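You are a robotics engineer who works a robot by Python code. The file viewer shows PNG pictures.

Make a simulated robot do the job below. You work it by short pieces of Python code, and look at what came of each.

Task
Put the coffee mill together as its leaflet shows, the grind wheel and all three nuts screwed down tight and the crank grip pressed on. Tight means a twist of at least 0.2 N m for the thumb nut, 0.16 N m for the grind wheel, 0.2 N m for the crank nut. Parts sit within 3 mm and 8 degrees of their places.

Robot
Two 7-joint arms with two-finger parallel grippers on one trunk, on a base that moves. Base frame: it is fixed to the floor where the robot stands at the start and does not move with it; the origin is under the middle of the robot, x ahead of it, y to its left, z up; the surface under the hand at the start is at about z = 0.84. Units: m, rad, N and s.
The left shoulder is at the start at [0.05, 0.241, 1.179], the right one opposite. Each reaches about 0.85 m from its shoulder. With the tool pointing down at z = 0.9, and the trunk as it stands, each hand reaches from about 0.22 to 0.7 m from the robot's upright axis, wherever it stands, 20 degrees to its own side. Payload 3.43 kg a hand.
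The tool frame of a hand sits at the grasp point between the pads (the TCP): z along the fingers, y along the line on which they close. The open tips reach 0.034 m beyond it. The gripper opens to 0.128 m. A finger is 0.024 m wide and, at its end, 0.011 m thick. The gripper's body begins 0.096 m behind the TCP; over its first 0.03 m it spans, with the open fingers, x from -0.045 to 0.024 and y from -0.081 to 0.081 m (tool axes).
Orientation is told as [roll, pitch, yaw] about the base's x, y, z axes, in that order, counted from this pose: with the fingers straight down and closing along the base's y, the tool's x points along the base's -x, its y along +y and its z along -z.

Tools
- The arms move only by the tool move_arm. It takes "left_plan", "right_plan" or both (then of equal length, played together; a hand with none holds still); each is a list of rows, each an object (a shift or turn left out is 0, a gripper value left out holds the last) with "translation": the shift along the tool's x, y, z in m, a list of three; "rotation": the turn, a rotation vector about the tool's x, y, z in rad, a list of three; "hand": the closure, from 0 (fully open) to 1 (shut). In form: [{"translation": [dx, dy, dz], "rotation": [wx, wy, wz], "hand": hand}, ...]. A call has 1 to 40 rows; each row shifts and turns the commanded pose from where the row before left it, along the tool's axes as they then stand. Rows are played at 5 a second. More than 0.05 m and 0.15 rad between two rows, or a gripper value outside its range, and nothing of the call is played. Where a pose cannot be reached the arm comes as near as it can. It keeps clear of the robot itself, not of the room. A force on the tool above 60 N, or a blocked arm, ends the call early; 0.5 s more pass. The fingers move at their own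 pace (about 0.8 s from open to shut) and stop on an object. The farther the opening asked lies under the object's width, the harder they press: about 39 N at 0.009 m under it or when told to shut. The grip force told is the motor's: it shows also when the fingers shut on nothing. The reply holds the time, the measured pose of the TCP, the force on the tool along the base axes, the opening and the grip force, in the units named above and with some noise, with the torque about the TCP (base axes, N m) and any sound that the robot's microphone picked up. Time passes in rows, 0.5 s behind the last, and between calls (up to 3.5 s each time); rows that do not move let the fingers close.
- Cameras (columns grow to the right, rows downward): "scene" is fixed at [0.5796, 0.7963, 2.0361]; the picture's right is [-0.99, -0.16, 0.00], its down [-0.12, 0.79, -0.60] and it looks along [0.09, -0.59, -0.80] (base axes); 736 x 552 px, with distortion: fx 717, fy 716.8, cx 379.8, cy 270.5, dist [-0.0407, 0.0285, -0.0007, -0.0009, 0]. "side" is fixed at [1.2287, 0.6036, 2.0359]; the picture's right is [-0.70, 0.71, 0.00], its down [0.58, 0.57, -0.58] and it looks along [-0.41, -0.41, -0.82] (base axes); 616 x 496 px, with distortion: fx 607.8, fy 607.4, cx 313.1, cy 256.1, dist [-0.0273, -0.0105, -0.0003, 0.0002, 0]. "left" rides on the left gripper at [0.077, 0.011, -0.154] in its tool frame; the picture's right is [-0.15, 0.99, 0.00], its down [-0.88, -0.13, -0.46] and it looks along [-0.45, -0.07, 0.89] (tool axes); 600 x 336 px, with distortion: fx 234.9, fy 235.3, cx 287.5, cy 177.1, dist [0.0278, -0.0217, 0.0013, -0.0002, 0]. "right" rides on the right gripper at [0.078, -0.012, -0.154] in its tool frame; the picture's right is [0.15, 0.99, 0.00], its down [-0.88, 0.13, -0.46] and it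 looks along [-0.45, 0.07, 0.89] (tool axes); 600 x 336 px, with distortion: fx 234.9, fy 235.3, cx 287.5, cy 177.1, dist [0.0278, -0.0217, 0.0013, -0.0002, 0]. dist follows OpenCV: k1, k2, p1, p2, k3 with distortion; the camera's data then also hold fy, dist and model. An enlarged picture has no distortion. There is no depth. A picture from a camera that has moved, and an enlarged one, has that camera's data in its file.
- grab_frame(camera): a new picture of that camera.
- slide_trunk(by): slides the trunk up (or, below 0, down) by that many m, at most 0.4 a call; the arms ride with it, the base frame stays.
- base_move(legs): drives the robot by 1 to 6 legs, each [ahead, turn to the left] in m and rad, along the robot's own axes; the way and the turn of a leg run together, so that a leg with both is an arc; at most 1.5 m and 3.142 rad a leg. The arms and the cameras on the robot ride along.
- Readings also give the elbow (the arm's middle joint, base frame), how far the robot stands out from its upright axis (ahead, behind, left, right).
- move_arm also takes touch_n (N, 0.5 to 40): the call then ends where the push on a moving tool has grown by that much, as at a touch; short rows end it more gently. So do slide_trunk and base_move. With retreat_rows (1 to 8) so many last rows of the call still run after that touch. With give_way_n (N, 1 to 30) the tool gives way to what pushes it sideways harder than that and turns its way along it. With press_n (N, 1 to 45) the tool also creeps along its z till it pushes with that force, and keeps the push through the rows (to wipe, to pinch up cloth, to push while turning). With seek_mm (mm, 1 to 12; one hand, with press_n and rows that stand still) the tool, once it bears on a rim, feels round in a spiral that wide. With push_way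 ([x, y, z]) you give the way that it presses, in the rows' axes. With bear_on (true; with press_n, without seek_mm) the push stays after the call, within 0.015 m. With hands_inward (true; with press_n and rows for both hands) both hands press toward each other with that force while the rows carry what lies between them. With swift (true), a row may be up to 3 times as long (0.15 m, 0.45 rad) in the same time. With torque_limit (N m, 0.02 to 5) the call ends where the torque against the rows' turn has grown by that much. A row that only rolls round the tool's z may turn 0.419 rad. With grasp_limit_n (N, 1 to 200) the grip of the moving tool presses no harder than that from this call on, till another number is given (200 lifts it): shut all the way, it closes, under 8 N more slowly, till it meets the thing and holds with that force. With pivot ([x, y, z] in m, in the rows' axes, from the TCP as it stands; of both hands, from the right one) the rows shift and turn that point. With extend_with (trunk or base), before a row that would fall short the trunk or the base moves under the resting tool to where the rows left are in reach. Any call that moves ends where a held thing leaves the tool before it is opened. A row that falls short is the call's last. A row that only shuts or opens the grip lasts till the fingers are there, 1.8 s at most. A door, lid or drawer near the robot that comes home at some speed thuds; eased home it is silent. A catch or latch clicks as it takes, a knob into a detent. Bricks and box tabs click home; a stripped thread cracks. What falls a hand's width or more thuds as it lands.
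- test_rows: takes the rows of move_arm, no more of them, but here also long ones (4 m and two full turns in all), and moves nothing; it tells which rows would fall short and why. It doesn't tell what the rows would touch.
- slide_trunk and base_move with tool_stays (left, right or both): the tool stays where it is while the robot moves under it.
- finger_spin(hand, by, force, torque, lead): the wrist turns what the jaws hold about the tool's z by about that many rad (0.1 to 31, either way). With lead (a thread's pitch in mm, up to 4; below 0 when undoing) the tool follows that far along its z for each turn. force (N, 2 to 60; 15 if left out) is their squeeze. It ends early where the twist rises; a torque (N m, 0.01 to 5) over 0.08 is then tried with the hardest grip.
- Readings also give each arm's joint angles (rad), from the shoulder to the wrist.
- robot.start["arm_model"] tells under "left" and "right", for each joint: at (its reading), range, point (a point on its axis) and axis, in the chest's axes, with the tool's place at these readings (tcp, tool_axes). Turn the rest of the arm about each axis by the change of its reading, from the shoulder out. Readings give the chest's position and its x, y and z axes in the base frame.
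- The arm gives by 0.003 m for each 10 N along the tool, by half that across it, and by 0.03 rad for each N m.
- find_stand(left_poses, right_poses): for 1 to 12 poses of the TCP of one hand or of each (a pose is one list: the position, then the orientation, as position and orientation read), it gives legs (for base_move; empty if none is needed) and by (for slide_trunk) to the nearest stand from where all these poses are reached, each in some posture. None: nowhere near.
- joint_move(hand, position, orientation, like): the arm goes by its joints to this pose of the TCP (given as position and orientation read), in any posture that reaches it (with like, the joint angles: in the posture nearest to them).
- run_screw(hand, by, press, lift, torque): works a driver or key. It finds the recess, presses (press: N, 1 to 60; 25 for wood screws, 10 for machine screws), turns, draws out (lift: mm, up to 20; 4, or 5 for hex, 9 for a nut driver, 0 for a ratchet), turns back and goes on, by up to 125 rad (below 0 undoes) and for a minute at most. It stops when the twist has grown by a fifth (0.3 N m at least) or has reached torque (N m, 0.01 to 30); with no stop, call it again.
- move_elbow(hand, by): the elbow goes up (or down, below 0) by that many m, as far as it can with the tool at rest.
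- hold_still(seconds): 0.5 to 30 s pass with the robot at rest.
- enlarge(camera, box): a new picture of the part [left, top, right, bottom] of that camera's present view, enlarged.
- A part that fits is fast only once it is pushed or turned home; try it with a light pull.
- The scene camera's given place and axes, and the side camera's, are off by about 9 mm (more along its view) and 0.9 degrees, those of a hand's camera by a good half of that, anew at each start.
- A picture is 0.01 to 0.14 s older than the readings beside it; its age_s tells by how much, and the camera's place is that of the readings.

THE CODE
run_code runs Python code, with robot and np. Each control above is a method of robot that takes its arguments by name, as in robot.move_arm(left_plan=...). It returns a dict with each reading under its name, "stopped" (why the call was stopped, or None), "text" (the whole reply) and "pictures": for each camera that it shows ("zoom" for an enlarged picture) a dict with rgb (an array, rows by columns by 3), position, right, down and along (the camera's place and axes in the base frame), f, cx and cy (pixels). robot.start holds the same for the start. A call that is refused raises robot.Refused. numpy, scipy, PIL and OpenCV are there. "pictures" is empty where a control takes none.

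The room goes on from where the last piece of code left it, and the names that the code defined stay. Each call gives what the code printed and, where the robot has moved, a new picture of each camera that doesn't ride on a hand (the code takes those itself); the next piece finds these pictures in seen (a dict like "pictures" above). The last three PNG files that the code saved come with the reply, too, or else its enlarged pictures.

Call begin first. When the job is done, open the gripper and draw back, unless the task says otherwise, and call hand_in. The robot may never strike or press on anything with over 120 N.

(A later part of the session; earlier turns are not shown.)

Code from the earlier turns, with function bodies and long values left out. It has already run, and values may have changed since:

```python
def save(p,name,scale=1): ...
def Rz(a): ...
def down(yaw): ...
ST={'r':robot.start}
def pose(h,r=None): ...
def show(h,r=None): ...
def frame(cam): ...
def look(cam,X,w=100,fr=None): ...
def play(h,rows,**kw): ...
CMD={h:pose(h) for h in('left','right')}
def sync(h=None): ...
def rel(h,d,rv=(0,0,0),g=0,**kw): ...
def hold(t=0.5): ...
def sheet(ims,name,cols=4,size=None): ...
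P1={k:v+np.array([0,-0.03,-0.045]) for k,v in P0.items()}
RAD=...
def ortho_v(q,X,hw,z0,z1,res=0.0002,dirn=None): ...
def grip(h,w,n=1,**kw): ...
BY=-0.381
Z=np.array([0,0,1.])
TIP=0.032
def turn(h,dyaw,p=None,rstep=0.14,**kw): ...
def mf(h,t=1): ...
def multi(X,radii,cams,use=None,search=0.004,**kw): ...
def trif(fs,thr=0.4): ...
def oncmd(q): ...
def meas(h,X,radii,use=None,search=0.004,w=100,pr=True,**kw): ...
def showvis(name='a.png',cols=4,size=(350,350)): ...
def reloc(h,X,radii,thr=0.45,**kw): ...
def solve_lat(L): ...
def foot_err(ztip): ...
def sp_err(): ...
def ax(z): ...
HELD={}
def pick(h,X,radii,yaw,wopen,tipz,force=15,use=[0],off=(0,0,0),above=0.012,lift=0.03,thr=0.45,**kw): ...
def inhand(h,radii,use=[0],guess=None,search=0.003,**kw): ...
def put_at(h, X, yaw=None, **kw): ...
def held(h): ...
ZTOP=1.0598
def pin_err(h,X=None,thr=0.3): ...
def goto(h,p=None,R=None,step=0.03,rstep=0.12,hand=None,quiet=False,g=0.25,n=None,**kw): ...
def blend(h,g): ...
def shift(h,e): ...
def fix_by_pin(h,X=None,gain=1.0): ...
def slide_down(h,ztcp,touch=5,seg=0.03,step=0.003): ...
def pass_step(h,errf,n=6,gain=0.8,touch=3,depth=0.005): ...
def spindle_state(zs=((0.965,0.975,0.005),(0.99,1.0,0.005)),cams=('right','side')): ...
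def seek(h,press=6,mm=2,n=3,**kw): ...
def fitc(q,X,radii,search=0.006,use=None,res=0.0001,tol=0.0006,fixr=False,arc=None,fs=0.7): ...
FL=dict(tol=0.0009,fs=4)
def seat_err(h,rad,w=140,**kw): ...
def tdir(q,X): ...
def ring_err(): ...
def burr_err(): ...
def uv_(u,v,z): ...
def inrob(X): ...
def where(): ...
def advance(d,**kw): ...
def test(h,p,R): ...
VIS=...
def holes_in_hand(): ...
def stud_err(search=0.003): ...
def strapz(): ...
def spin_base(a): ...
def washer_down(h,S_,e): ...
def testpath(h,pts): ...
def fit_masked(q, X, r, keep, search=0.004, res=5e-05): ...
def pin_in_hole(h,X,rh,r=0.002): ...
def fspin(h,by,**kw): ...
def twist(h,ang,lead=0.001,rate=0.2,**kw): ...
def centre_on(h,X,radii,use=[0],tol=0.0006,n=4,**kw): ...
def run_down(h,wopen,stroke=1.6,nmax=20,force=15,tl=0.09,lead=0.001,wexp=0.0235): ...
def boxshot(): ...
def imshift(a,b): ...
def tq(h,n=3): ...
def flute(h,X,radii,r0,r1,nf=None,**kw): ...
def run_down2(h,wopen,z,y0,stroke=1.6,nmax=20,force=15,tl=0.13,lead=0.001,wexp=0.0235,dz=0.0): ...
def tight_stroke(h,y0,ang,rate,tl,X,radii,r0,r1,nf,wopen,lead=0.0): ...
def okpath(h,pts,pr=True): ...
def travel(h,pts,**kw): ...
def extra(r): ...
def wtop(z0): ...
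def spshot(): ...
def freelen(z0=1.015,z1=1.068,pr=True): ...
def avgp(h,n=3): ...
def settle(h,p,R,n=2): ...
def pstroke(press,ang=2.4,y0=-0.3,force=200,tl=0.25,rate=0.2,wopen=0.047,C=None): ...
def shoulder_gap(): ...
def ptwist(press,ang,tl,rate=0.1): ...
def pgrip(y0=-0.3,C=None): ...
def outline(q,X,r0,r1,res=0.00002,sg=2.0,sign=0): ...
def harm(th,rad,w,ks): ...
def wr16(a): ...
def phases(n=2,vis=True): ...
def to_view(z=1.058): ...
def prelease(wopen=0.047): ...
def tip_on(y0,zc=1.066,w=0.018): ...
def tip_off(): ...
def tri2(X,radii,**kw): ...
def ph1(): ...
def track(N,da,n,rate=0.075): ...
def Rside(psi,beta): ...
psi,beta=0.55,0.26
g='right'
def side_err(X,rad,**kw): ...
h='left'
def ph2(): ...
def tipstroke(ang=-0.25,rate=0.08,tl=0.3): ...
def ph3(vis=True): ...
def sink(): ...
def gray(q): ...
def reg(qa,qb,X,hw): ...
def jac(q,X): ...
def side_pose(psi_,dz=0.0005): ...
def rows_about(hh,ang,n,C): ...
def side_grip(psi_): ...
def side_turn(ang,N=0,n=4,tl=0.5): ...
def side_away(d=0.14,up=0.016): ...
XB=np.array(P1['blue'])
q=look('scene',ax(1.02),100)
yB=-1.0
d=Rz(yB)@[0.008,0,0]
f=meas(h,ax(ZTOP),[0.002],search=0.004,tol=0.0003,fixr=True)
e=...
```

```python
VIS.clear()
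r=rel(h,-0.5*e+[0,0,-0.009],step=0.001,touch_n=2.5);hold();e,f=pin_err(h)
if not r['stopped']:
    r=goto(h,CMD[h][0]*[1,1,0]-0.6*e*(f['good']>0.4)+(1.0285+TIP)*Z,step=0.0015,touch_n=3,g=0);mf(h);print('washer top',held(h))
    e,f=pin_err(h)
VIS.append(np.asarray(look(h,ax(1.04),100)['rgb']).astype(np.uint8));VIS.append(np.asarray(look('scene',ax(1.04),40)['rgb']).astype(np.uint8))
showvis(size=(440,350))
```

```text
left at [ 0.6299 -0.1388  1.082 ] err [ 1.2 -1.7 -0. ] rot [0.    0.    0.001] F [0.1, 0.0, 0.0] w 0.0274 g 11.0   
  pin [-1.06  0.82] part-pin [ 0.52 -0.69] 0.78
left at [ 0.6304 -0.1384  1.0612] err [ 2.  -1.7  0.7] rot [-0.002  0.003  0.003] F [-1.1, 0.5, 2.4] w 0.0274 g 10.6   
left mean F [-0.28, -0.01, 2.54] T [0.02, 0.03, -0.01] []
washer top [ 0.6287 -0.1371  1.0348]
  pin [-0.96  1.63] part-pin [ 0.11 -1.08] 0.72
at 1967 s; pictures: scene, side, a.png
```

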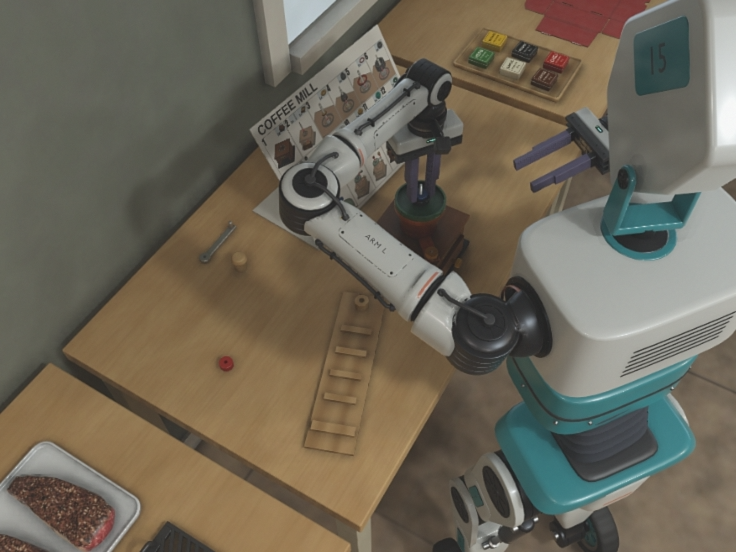

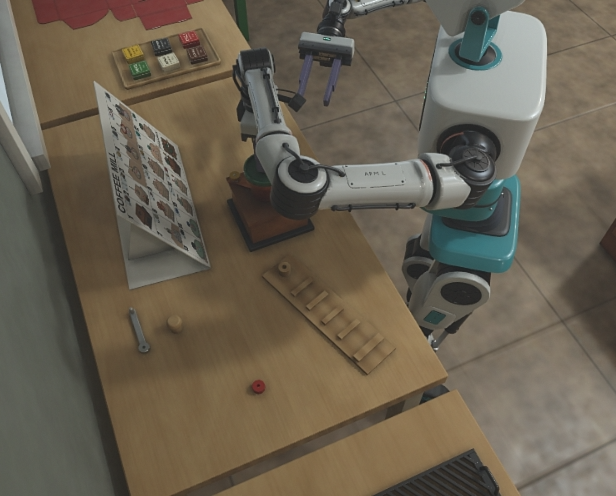

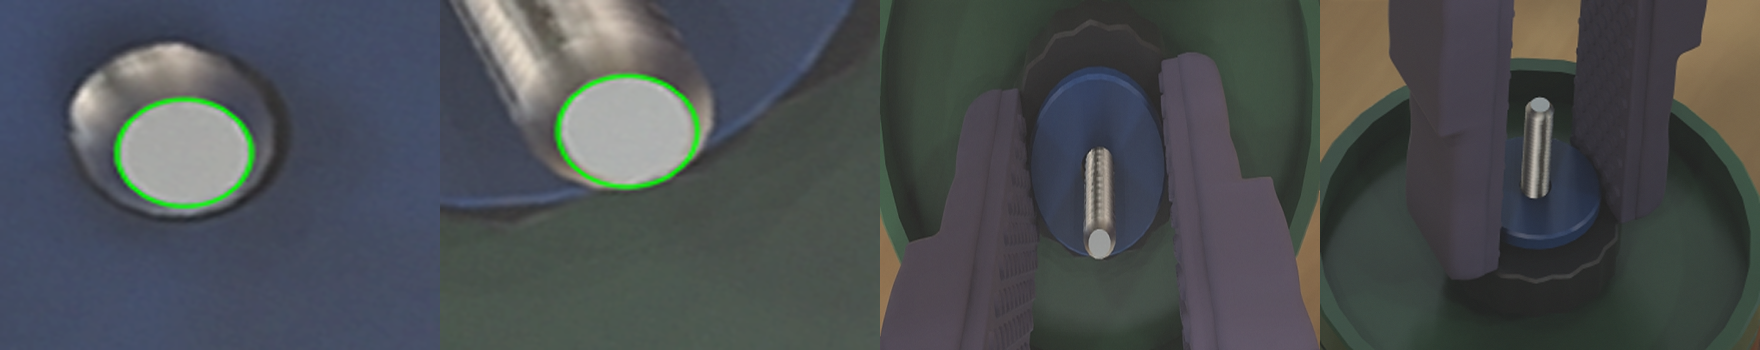

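```python
rel(h,[0,0,0.001],quiet=True);grip(h,0.038);hold(1);print(extra(ST['r']))
rel(h,[0,0,0.03],step=0.006,quiet=True);goto(h,ax(1.12));hold()
VIS.clear()
fs=multi(ax(1.0335),[0.0136],['scene','left'],search=0.003);VIS.extend([k['vis'] for k in fs]);trif(fs,0.3)
q=look('scene',ax(1.04),45);VIS.append(ortho_v(q,ax(1.03),0.022,1.005,1.065,0.0001))
showvis(cols=3,size=(440,480))
XC=np.array(P1['crankhub']);XP=np.array([1.0379,-0.1509,0.8667]);M=(XC+XP)/2
ims=[]
for c in ['scene','side']:
    q=look(c,M,75);ims.append(np.asarray(q['rgb']).astype(np.uint8))
sheet(ims,'b.png',2,size=(800,640))
```

```text
[]
left at [ 0.6323 -0.1397  1.1204] err [ 2.7 -2.1  0.4] rot [-0.    -0.001  0.004] F [0.3, -0.5, -0.2] w 0.0385 g 0.1   
  scene [ 0.6305 -0.1384  1.0335] [13.5] 0.62
  left [ 0.6296 -0.1388  1.0335] [14.01] 1.0
  tri [ 0.6301 -0.1392  1.0326] [0.39 0.39]
at 1972 s; pictures: scene, side, a.png, b.png
```

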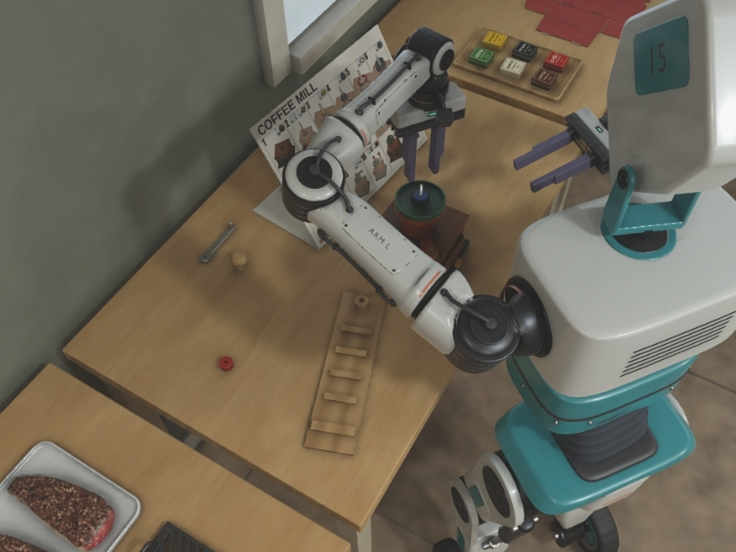

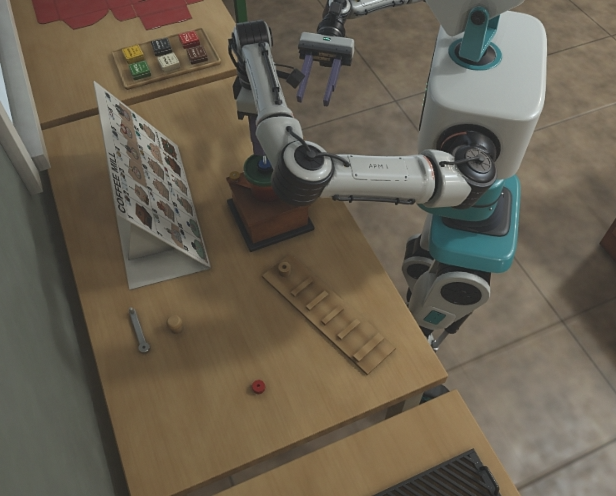

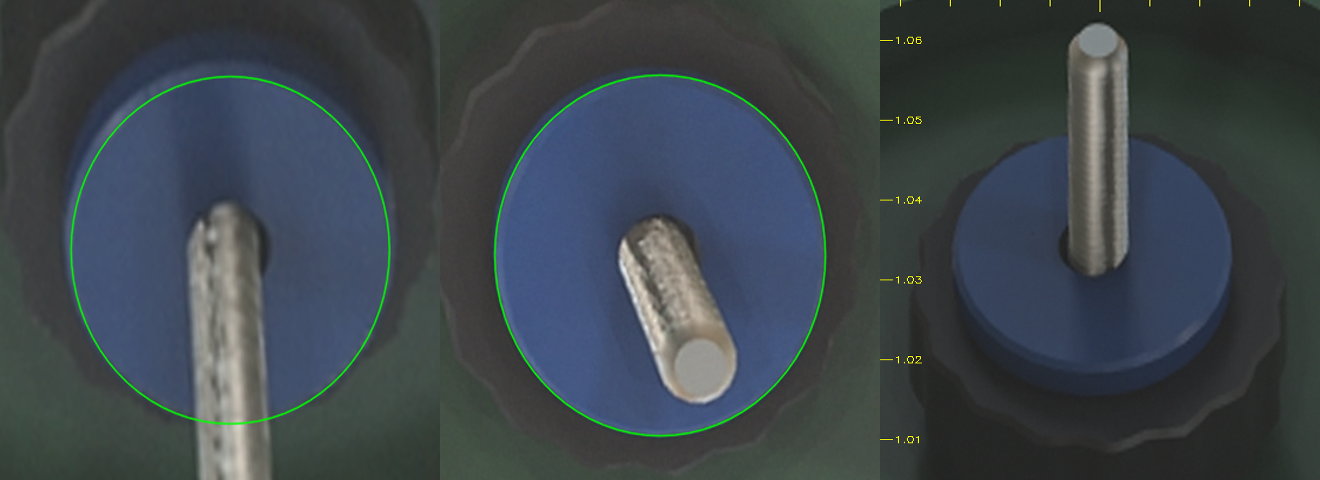

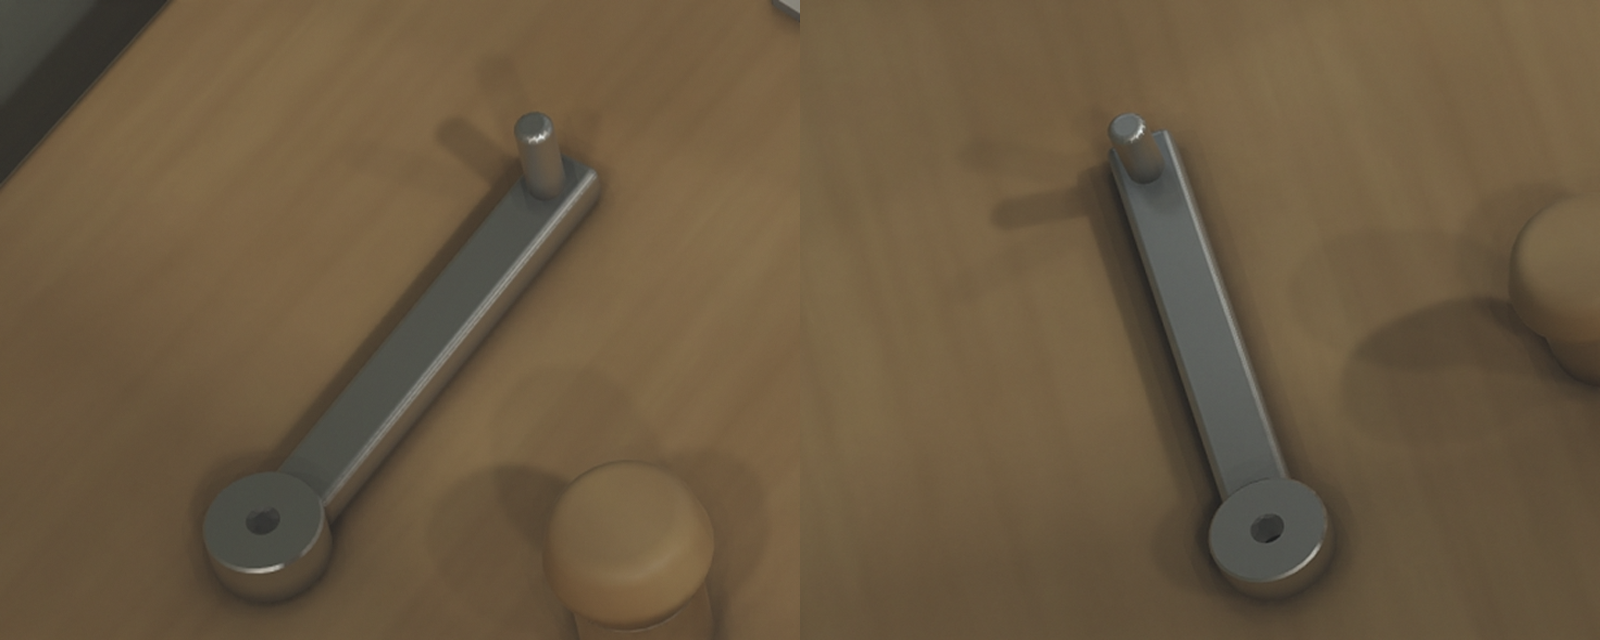

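```python
goto(h,[0.62,-0.04,1.12],quiet=True);grip(h,0.03)
advance(0.083);show('left');show('right')
ca=np.arctan2(*(XP-XC)[[1,0]]);cd=np.array([np.cos(ca),np.sin(ca),0]);print(ca)
GC=XC+0.028*cd
pts=[(uv_(0.74,0.26,1.10),down(-1.1)),(uv_(0.82,0.35,1.04),down(-1.3)),([GC[0]-0.03,GC[1]+0.03,0.98],down(ca)),([GC[0],GC[1],0.94],down(ca))]
if okpath(h,pts+[([GC[0],GC[1],0.875],down(ca))]): travel(h,pts)
hold();print(ST['r']['left_joint angles'],ST['r']['left_elbow'])
VIS.clear();f=meas(h,XC,[0.0033,0.0115],use=[0],search=0.006);fp=meas(h,XP,[0.003],search=0.005);showvis();save(frame(h),'l.png',2)
```

```text
None []
base u,v,head 0.256 0.233 -0.675
left p [ 0.6634 -0.1129  1.1196] o [ 0.001 -0.001 -0.996] F [0.4, 0.4, -0.5] T [0.02, -0.02, 0.0] w 0.0295 g 0.1 stop None
right p [ 0.4576 -0.2644  1.0811] o [-0.016  1.31  -2.609] F [-0.2, 0.3, 0.0] T [0.01, -0.02, -0.02] w 0.0524 g 0.0 stop None
-1.9328521691789715
22 every row is in reach
19 every row is in reach
left at [ 1.0612 -0.0894  0.9413] err [-0.5 -1.2  1.3] rot [-0.003 -0.001 -0.003] F [-0.1, -0.3, -0.2] w 0.0295 g 0.1   
[1.501, 0.848, -1.597, 0.709, 1.6, -1.48, -1.045] [0.8559, 0.1322, 1.2026]
  meas [ 1.072  -0.0622  0.8524] d [ 0.43 -0.21] r [3.33] 1.0
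  meas [ 1.0385 -0.1517  0.8667] d [ 0.55 -0.78] r [3.05] 0.76
at 1985 s; pictures: scene, side, a.png, l.png
```

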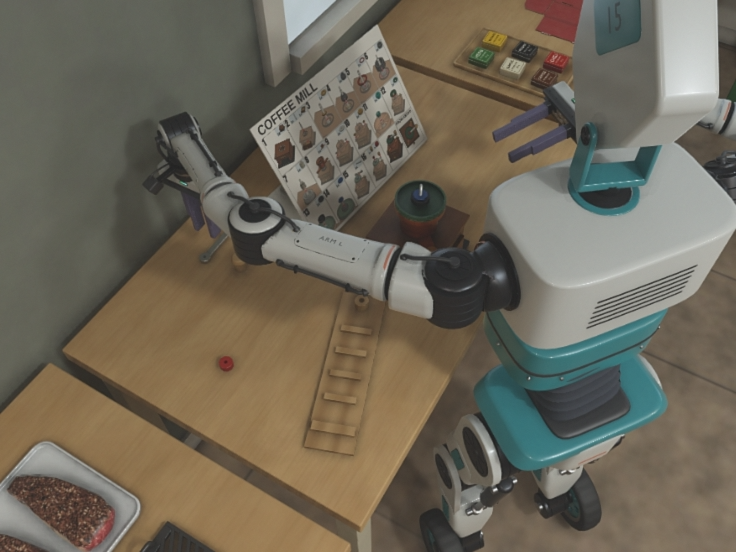

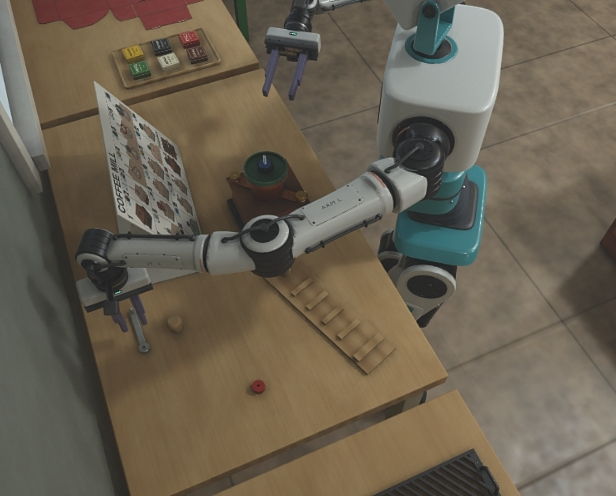

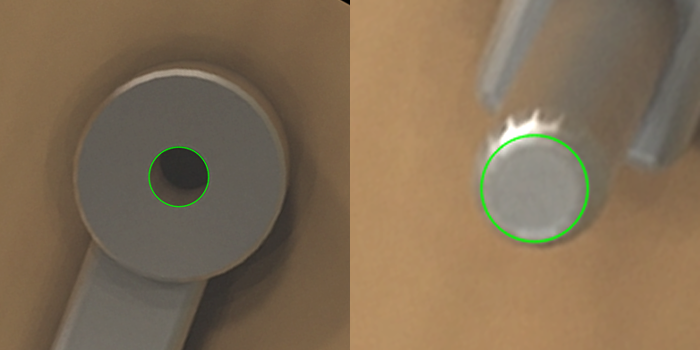

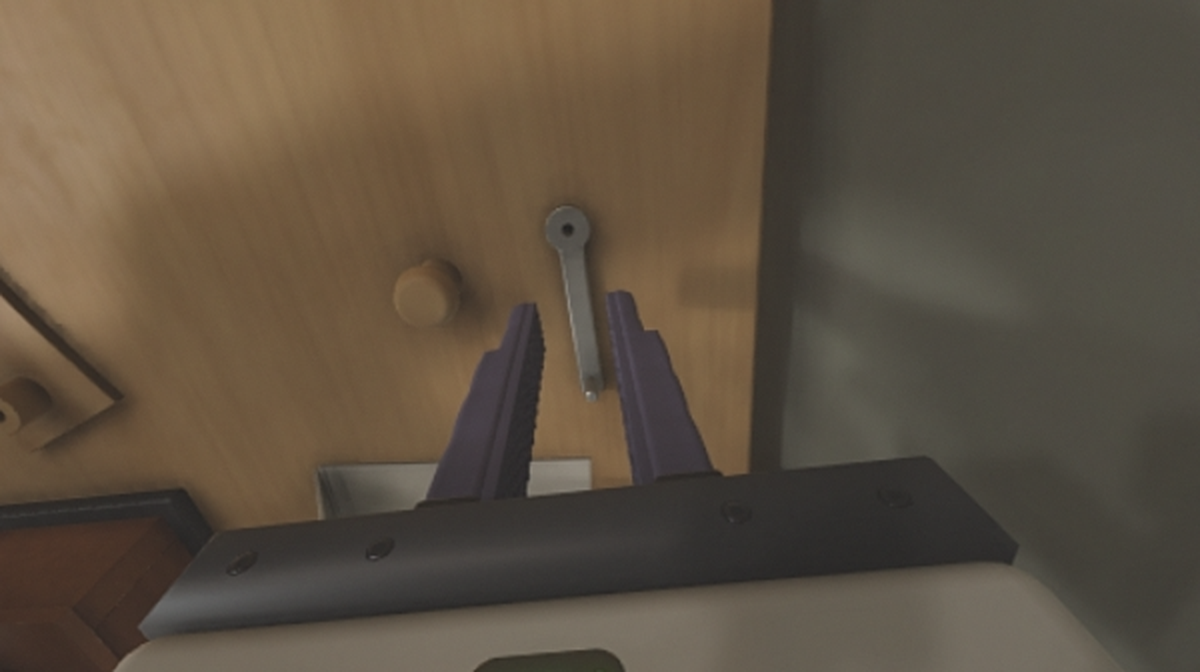

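```python
VIS.clear()
pick(h,XC,[0.0033,0.0115],ca,0.028,0.8436,force=30,off=0.028*cd,above=0.014)
mf(h)
def pin_in_hand():
    p,R=CMD[h];Xp=held(h)-R[:,0]*0.0951+[0,0,0.0143]
    f=meas(h,Xp,[0.003],search=0.004,pr=False);print('  pin in hand',np.round(R.T@(f['X']-p)*1000,2),round(f['good'],2));return f
pin_in_hand()
ims=[np.asarray(look(c,held(h)+0.045*cd,75)['rgb']).astype(np.uint8) for c in ['scene','side']];VIS.extend(ims)
showvis(size=(420,400))
```

```text
left at [ 1.0617 -0.0879  0.897 ] err [ 0.   0.3 -1.4] rot [-0.002 -0.    -0.003] F [0.2, 0.2, -0.6] w 0.0327 g 0.0   
  meas [ 1.0713 -0.0623  0.8524] d [-0.26 -0.38] r [3.34] 1.0
left at [ 1.0627 -0.0872  0.8764] err [1.  1.  0.8] rot [-0.001 -0.    -0.002] F [0.8, 0.0, 0.0] w 0.0294 g 0.1   
  meas [ 1.0715 -0.0616  0.8524] d [-0.07  0.33] r [3.32] 1.0
gripped 0.0126 26.4 [-0.16, 0.05, -0.02]
left at [ 1.0629 -0.0882  0.9054] err [ 1.2 -0.  -0.2] rot [-0.001 -0.    -0.002] F [0.5, -0.5, -0.5] w 0.0126 g 26.7   
  in hand [28.19  0.23 23.24] r [3.35] 1.0
left mean F [-0.01, -0.13, -0.42] T [-0.01, -0.03, 0.02] []
  pin in hand [-66.24  -0.77   8.94] 0.3
at 1996 s; pictures: scene, side, a.png
```

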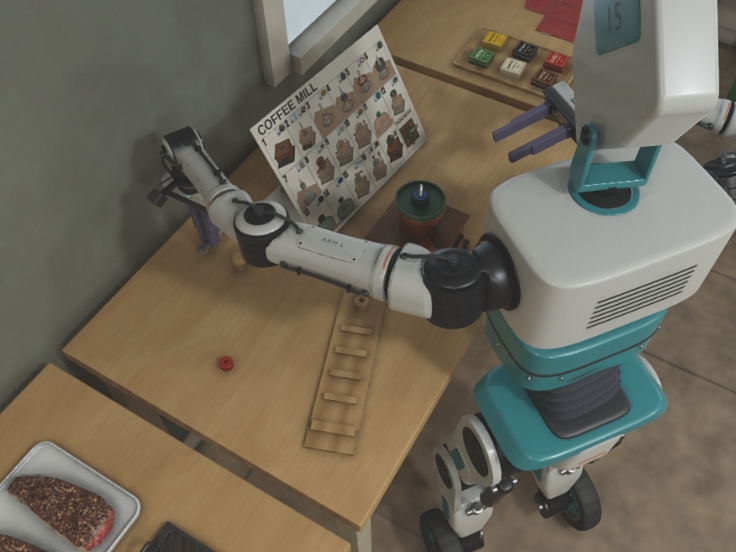

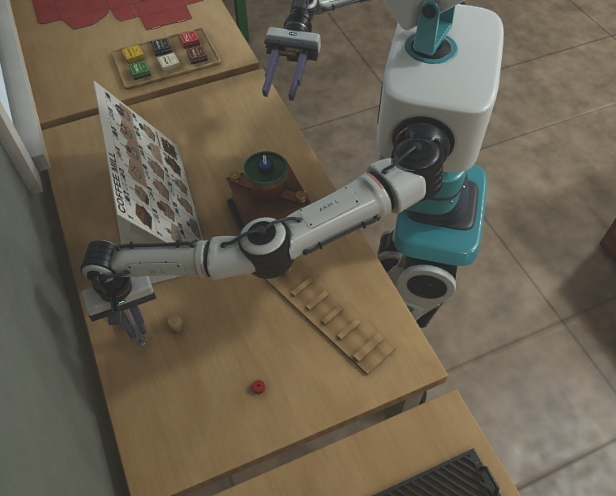

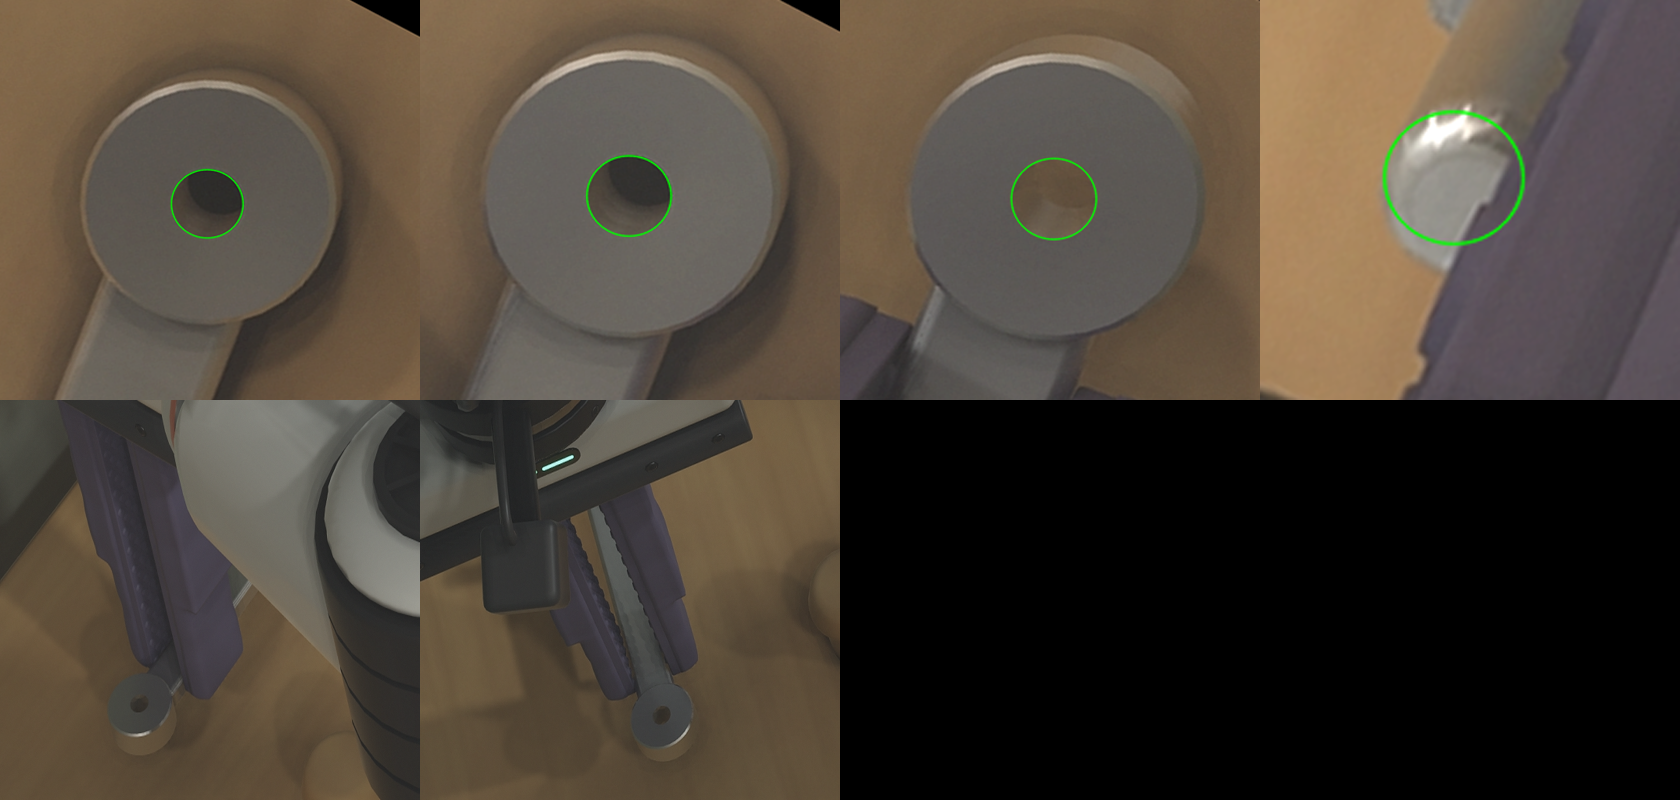

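```python
yC=BY-np.pi/2;cdir=np.array([np.cos(yC),np.sin(yC),0])
tgt=ax(1.108)-down(yC)@HELD[h]+0.006*cdir
pts=[([GC[0]-0.01,GC[1]+0.02,0.96],down(ca)),(uv_(0.88,0.39,1.03),down(ca)),(uv_(0.72,0.30,1.12),down(yC)),(uv_(0.66,0.2,1.128),down(yC)),(tgt,down(yC))]
assert travel(h,pts);hold()
VIS.clear();inhand(h,[0.0033,0.0115],use=[0]);pin_in_hand()
f=meas(h,ax(ZTOP),[0.002],search=0.004,tol=0.0003,fixr=True)
showvis();save(frame(h),'l.png',2)
```

```text
24 every row is in reach
left at [ 0.6176 -0.1702  1.1295] err [ 0.9 -1.  -1.7] rot [-0.002  0.004  0.002] F [0.3, 0.3, 0.0] w 0.0126 g 26.0   
  in hand [28.12  0.25 23.24] r [3.33] 1.0
  pin in hand [-67.    -0.87   8.94] 0.42
  meas [ 0.6295 -0.1378  1.0598] d [-0.11 -0.21] r [1.98] 0.87
at 2006 s; pictures: scene, side, a.png, l.png
```

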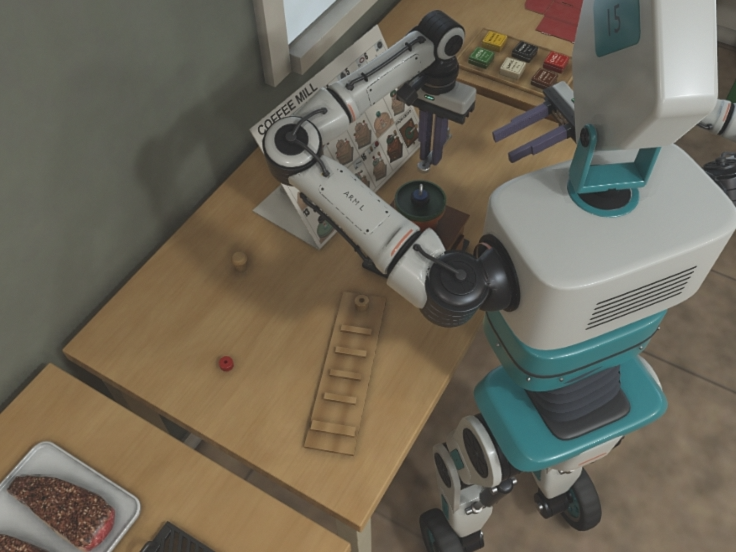

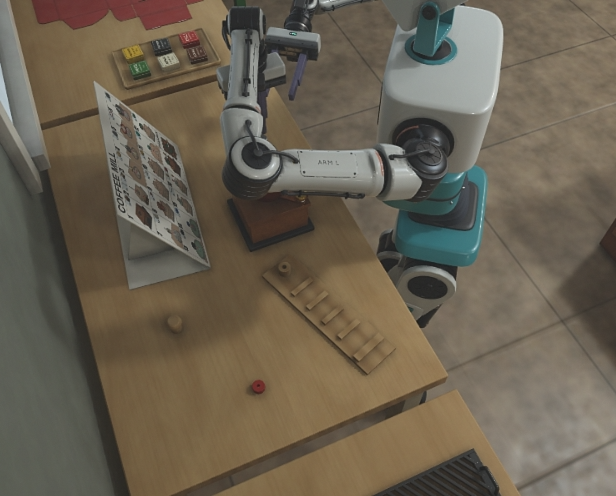

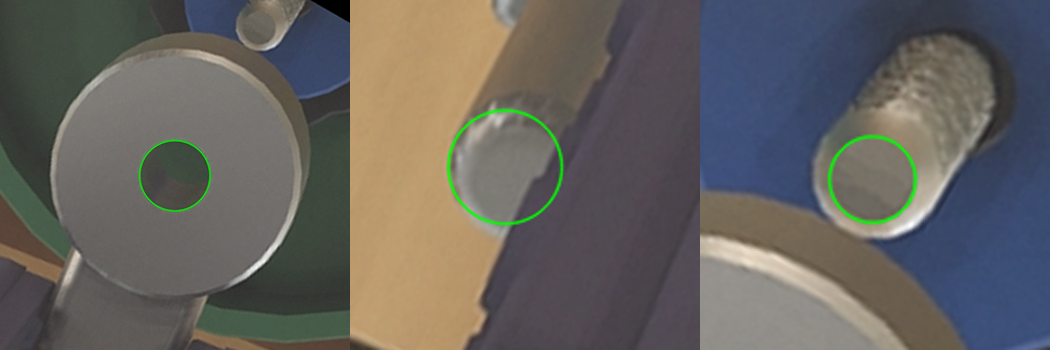

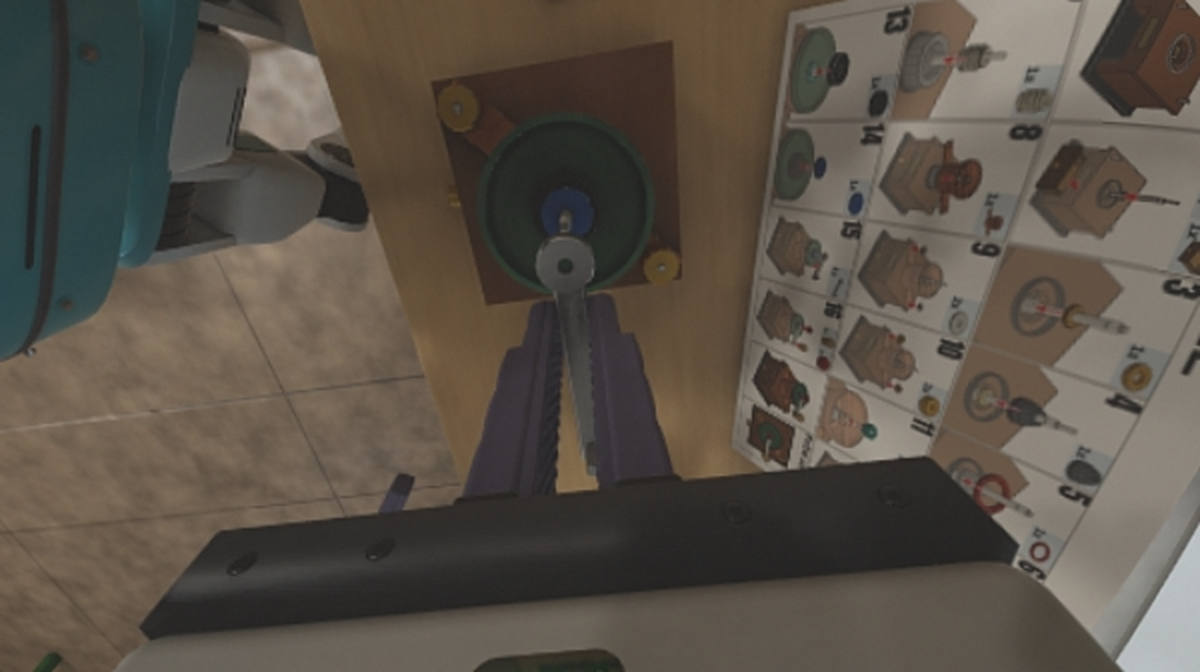

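```python
shift(h,ax(ZTOP)-f['X'])
VIS.clear()
put_at(h,ax(ZTOP+0.0125),g=0,step=0.004);hold()
for i in range(3):
    e,sc=pin_in_hole(h,ax(ZTOP),0.0033)
    if np.linalg.norm(e)<0.0004 or np.linalg.norm(e)>0.002: break
    rel(h,-0.8*e,quiet=True);hold()
VIS.append(np.asarray(look('scene',ax(ZTOP),40)['rgb']).astype(np.uint8))
showvis()
```

```text
left at [ 0.6196 -0.1634  1.0947] err [ 0.6  0.2 -0.9] rot [-0.001  0.003  0.001] F [-0.2, -0.2, -0.4] w 0.0126 g 26.2   
  part-pin [0.65 0.1 ] score 8.4
  part-pin [-0.52  0.02] score 7.5
  part-pin [-0.35  0.  ] score 7.6
at 2011 s; pictures: scene, side, a.png
```

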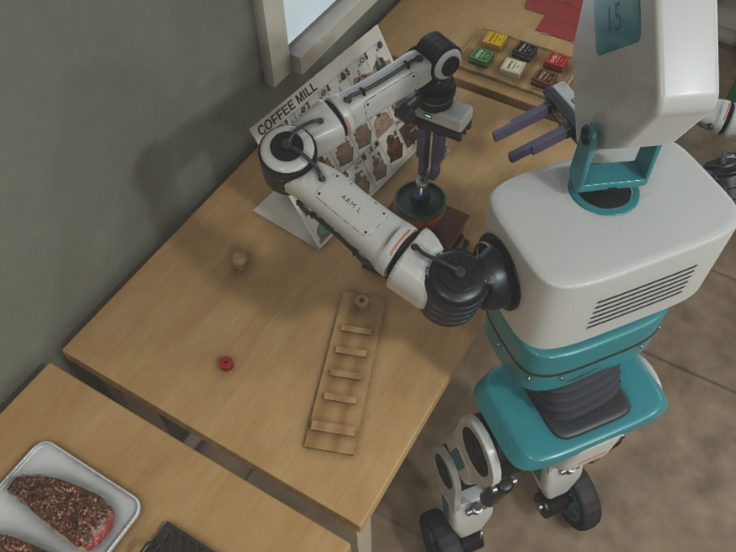

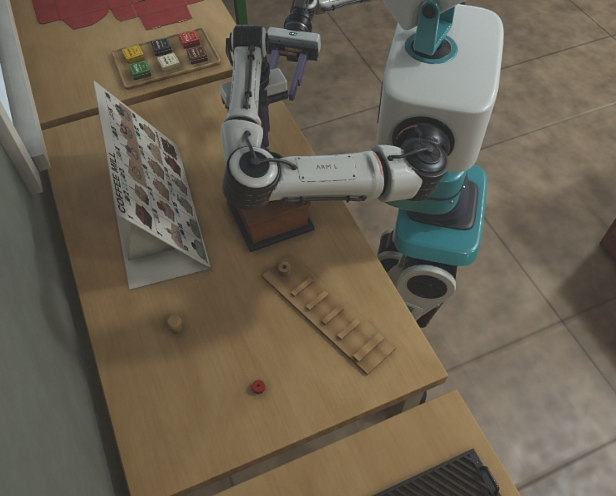

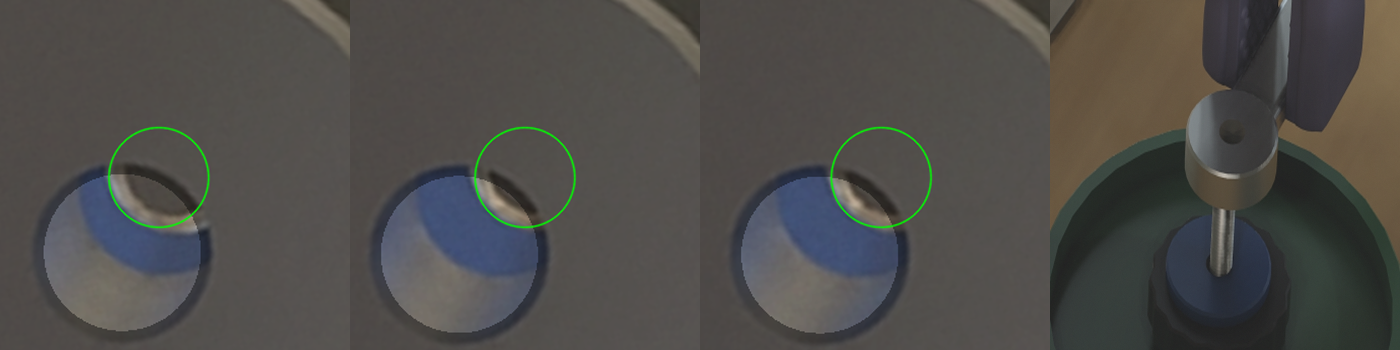

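```python
VIS.clear()
r=rel(h,[0.0005,0.0004,-0.013],step=0.001,touch_n=2.5);hold();print('hub top',held(h))
e,f=pin_err(h)
if not r['stopped']:
    r=rel(h,-0.6*e*(f['good']>0.4)+[0,0,1.041-held(h)[2]],step=0.0015,touch_n=2.5);mf(h);print('hub top',held(h));e,f=pin_err(h)
inhand(h,[0.0033,0.0115],use=[1]);pin_in_hand()
VIS.append(np.asarray(look('scene',ax(1.045),50)['rgb']).astype(np.uint8));VIS.append(np.asarray(look('right',ax(1.04)+0.03*cdir,140)['rgb']).astype(np.uint8))
showvis(cols=3,size=(520,400))
```

```text
left at [ 0.6188 -0.1639  1.0834] err [-0.5 -0.6  0.8] rot [-0.001  0.003  0.001] F [0.3, 0.4, -1.0] w 0.0126 g 26.2   
hub top [ 0.63   -0.1373  1.0593]
  pin [1.04 0.29] part-pin [-0.64  0.02] 1.0
left at [ 0.619  -0.1634  1.0691] err [-0.7 -0.1  4.8] rot [0.001 0.002 0.001] F [0.3, 0.4, 0.7] w 0.0126 g 26.4 STOP stopped in row 13 (left hand): the force on the tool changed by as much as  
left mean F [-0.11, 0.15, 0.06] T [0.03, -0.03, 0.01] []
hub top [ 0.6303 -0.1373  1.0459]
  pin [ 0.96 -0.33] part-pin [-0.28  0.63] 0.81
  in hand [28.29  0.29 23.24] r [11.91] 0.94
  pin in hand [-66.93  -0.67   8.94] 0.48
at 2018 s; pictures: scene, side, a.png
```

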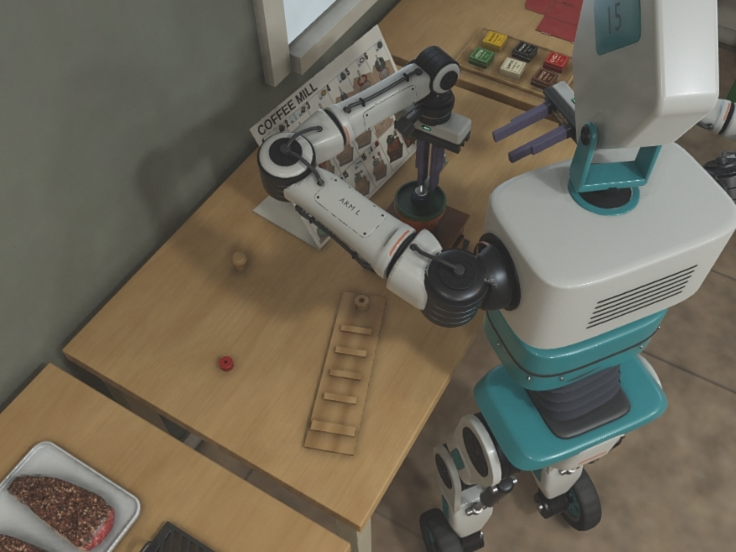

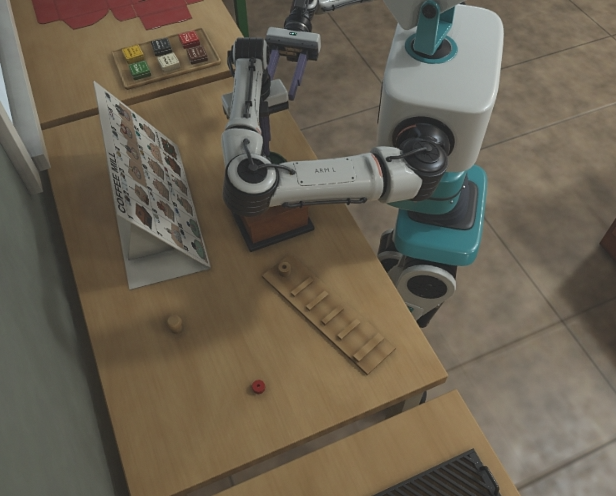

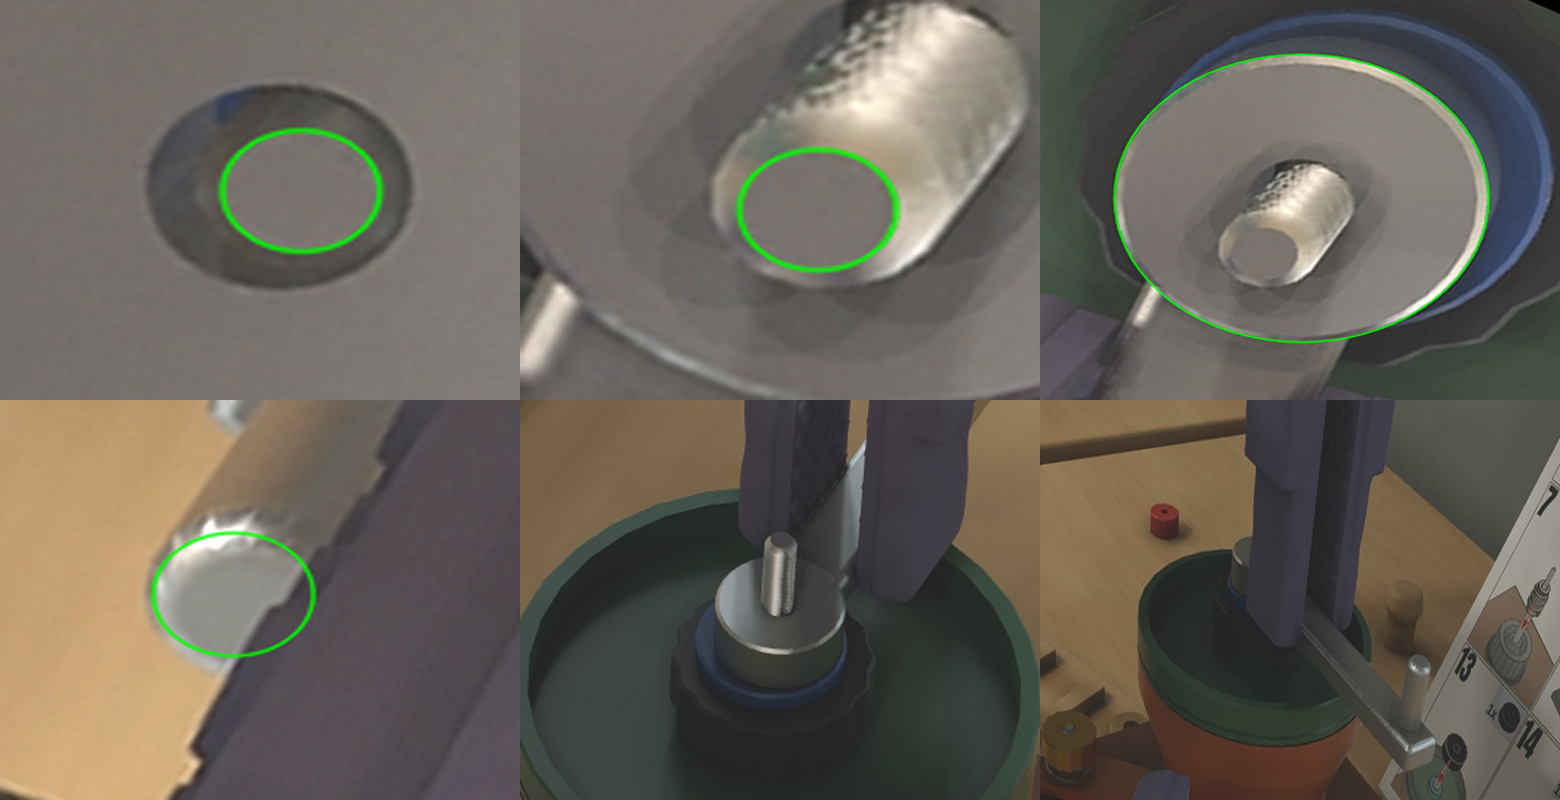

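```python
VIS.clear()
def stackshot():
    q=look('scene',ax(1.045),45);VIS.append(ortho_v(q,ax(1.03),0.022,1.01,1.07,0.0001))
stackshot()
r=rel(h,[0,0,-0.003],step=0.0005,touch_n=4);hold();print(held(h),avgp(h));stackshot()
grip(h,0.026);hold(1);print(extra(ST['r']))
rel(h,[0,0,0.035],step=0.006,quiet=True);hold();stackshot()
VIS.append(np.asarray(look('right',ax(1.04)+0.04*cdir,140)['rgb']).astype(np.uint8))
showvis(size=(440,520))
XPn=ax(1.0582)+0.0951*cdir
fs=multi(XPn,[0.003],['scene','side','right','left'],search=0.012,tol=0.0005);VIS.extend([k['vis'] for k in fs]);showvis('b.png')
```

```text
left at [ 0.6186 -0.1642  1.0685] err [-1.  -0.9  2.4] rot [-0.001  0.003  0.001] F [-0.3, -0.4, 0.4] w 0.0126 g 26.2 STOP stopped in row 4 (left hand): the force on the tool changed by as much as w 
[ 0.6304 -0.1372  1.0452] [ 0.6186 -0.1642  1.0685]
[]
  scene [ 0.5913 -0.2157  1.0582] [3.06] 0.37
  side [ 0.6031 -0.2233  1.0582] [3.08] 0.41
  right [ 0.5905 -0.2205  1.0582] [3.] 0.4
  left [ 0.5954 -0.2196  1.0582] [3.03] 0.67
at 2026 s; pictures: scene, side, a.png, b.png
```

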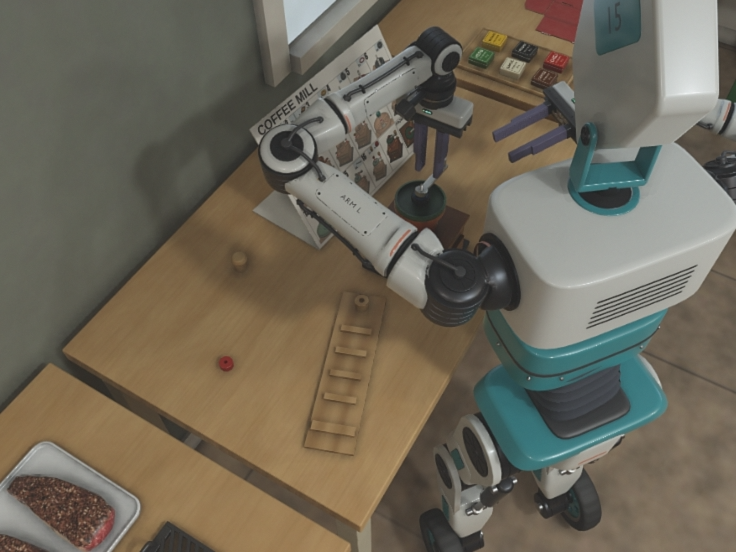

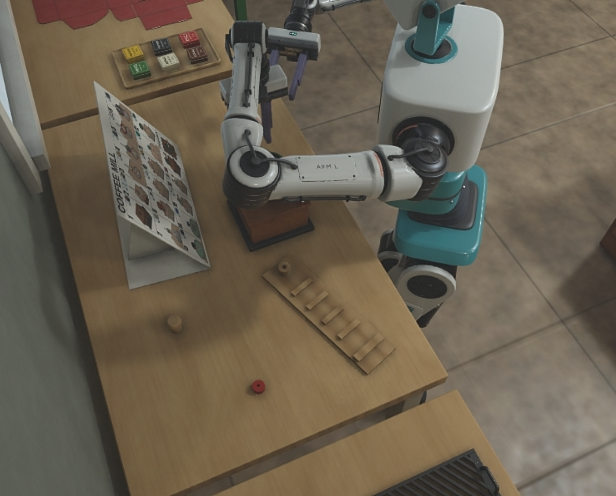

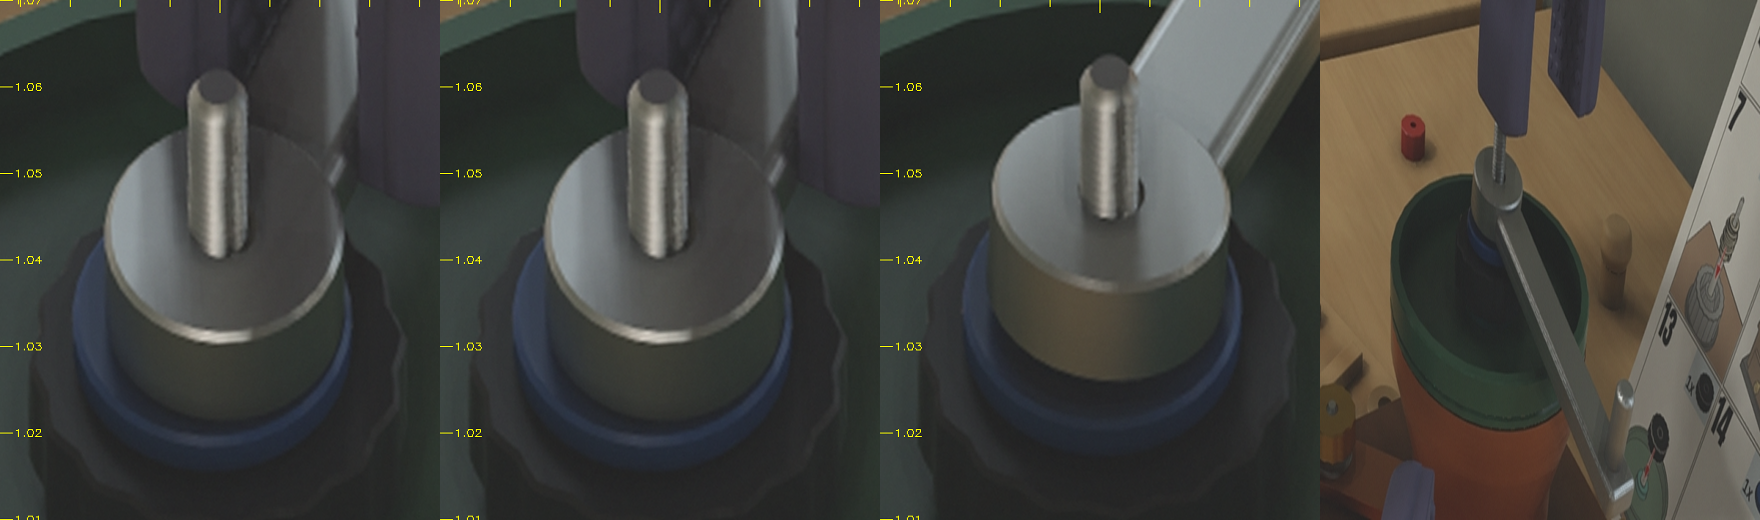

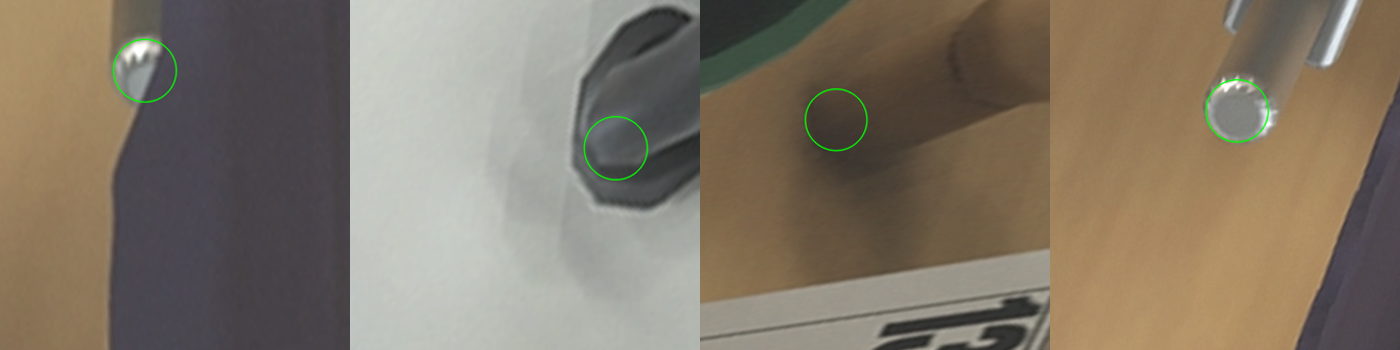

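```python
XN=np.array(P1['rednut']);print(XN)
goto(h,[*CMD[h][0][:2],1.12],quiet=True);grip(h,0.04)
pts=[(uv_(0.66,0.2,1.12),down(-1.5)),(uv_(0.78,0.35,1.06),down(-0.9)),([XN[0],XN[1],0.96],down(-0.3))]
assert okpath(h,pts+[([XN[0],XN[1],0.879],down(-0.3))]);assert travel(h,pts);hold()
VIS.clear();f=meas(h,XN,RAD['rednut'],use=[0],search=0.006,**FL);assert f['good']>0.6 and np.linalg.norm(f['X']-XN)<0.004
q=look('side',XN,30);VIS.append(np.asarray(q['rgb']).astype(np.uint8))
pick(h,XN,RAD['rednut'],-0.3,0.04,0.8468,force=20,**FL)
showvis()
```

```text
[0.9577 0.1799 0.8558]
22 every row is in reach
19 every row is in reach
left at [0.9595 0.18   0.9605] err [1.8 0.1 0.5] rot [ 0.002  0.002 -0.002] F [-0.8, 0.6, 0.3] w 0.0395 g 0.1   
  meas [0.9573 0.1805 0.8558] d [-0.41  0.62] r [3.25] 1.0
left at [0.9575 0.181  0.8994] err [-0.2  1.1 -0.4] rot [ 0.002  0.002 -0.002] F [-0.3, -0.9, -0.5] w 0.0395 g 0.0   
  meas [0.9573 0.18   0.8558] d [-0.48  0.11] r [3.28] 1.0
left at [0.9577 0.1809 0.8784] err [-0.   1.  -0.4] rot [ 0.001  0.001 -0.001] F [-0.7, -0.7, -0.3] w 0.0395 g 0.1   
  meas [0.9579 0.1802 0.8558] d [0.14 0.35] r [3.28] 1.0
gripped 0.0251 18.7 [0.2, 0.16, -0.16]
left at [0.9567 0.1788 0.9098] err [-1.  -1.1  1. ] rot [ 0.001  0.001 -0.001] F [0.1, 0.2, -0.3] w 0.0251 g 18.0   
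  in hand [-0.16  0.11 23.  ] r [3.24] 0.89
at 2044 s; pictures: scene, side, a.png
```

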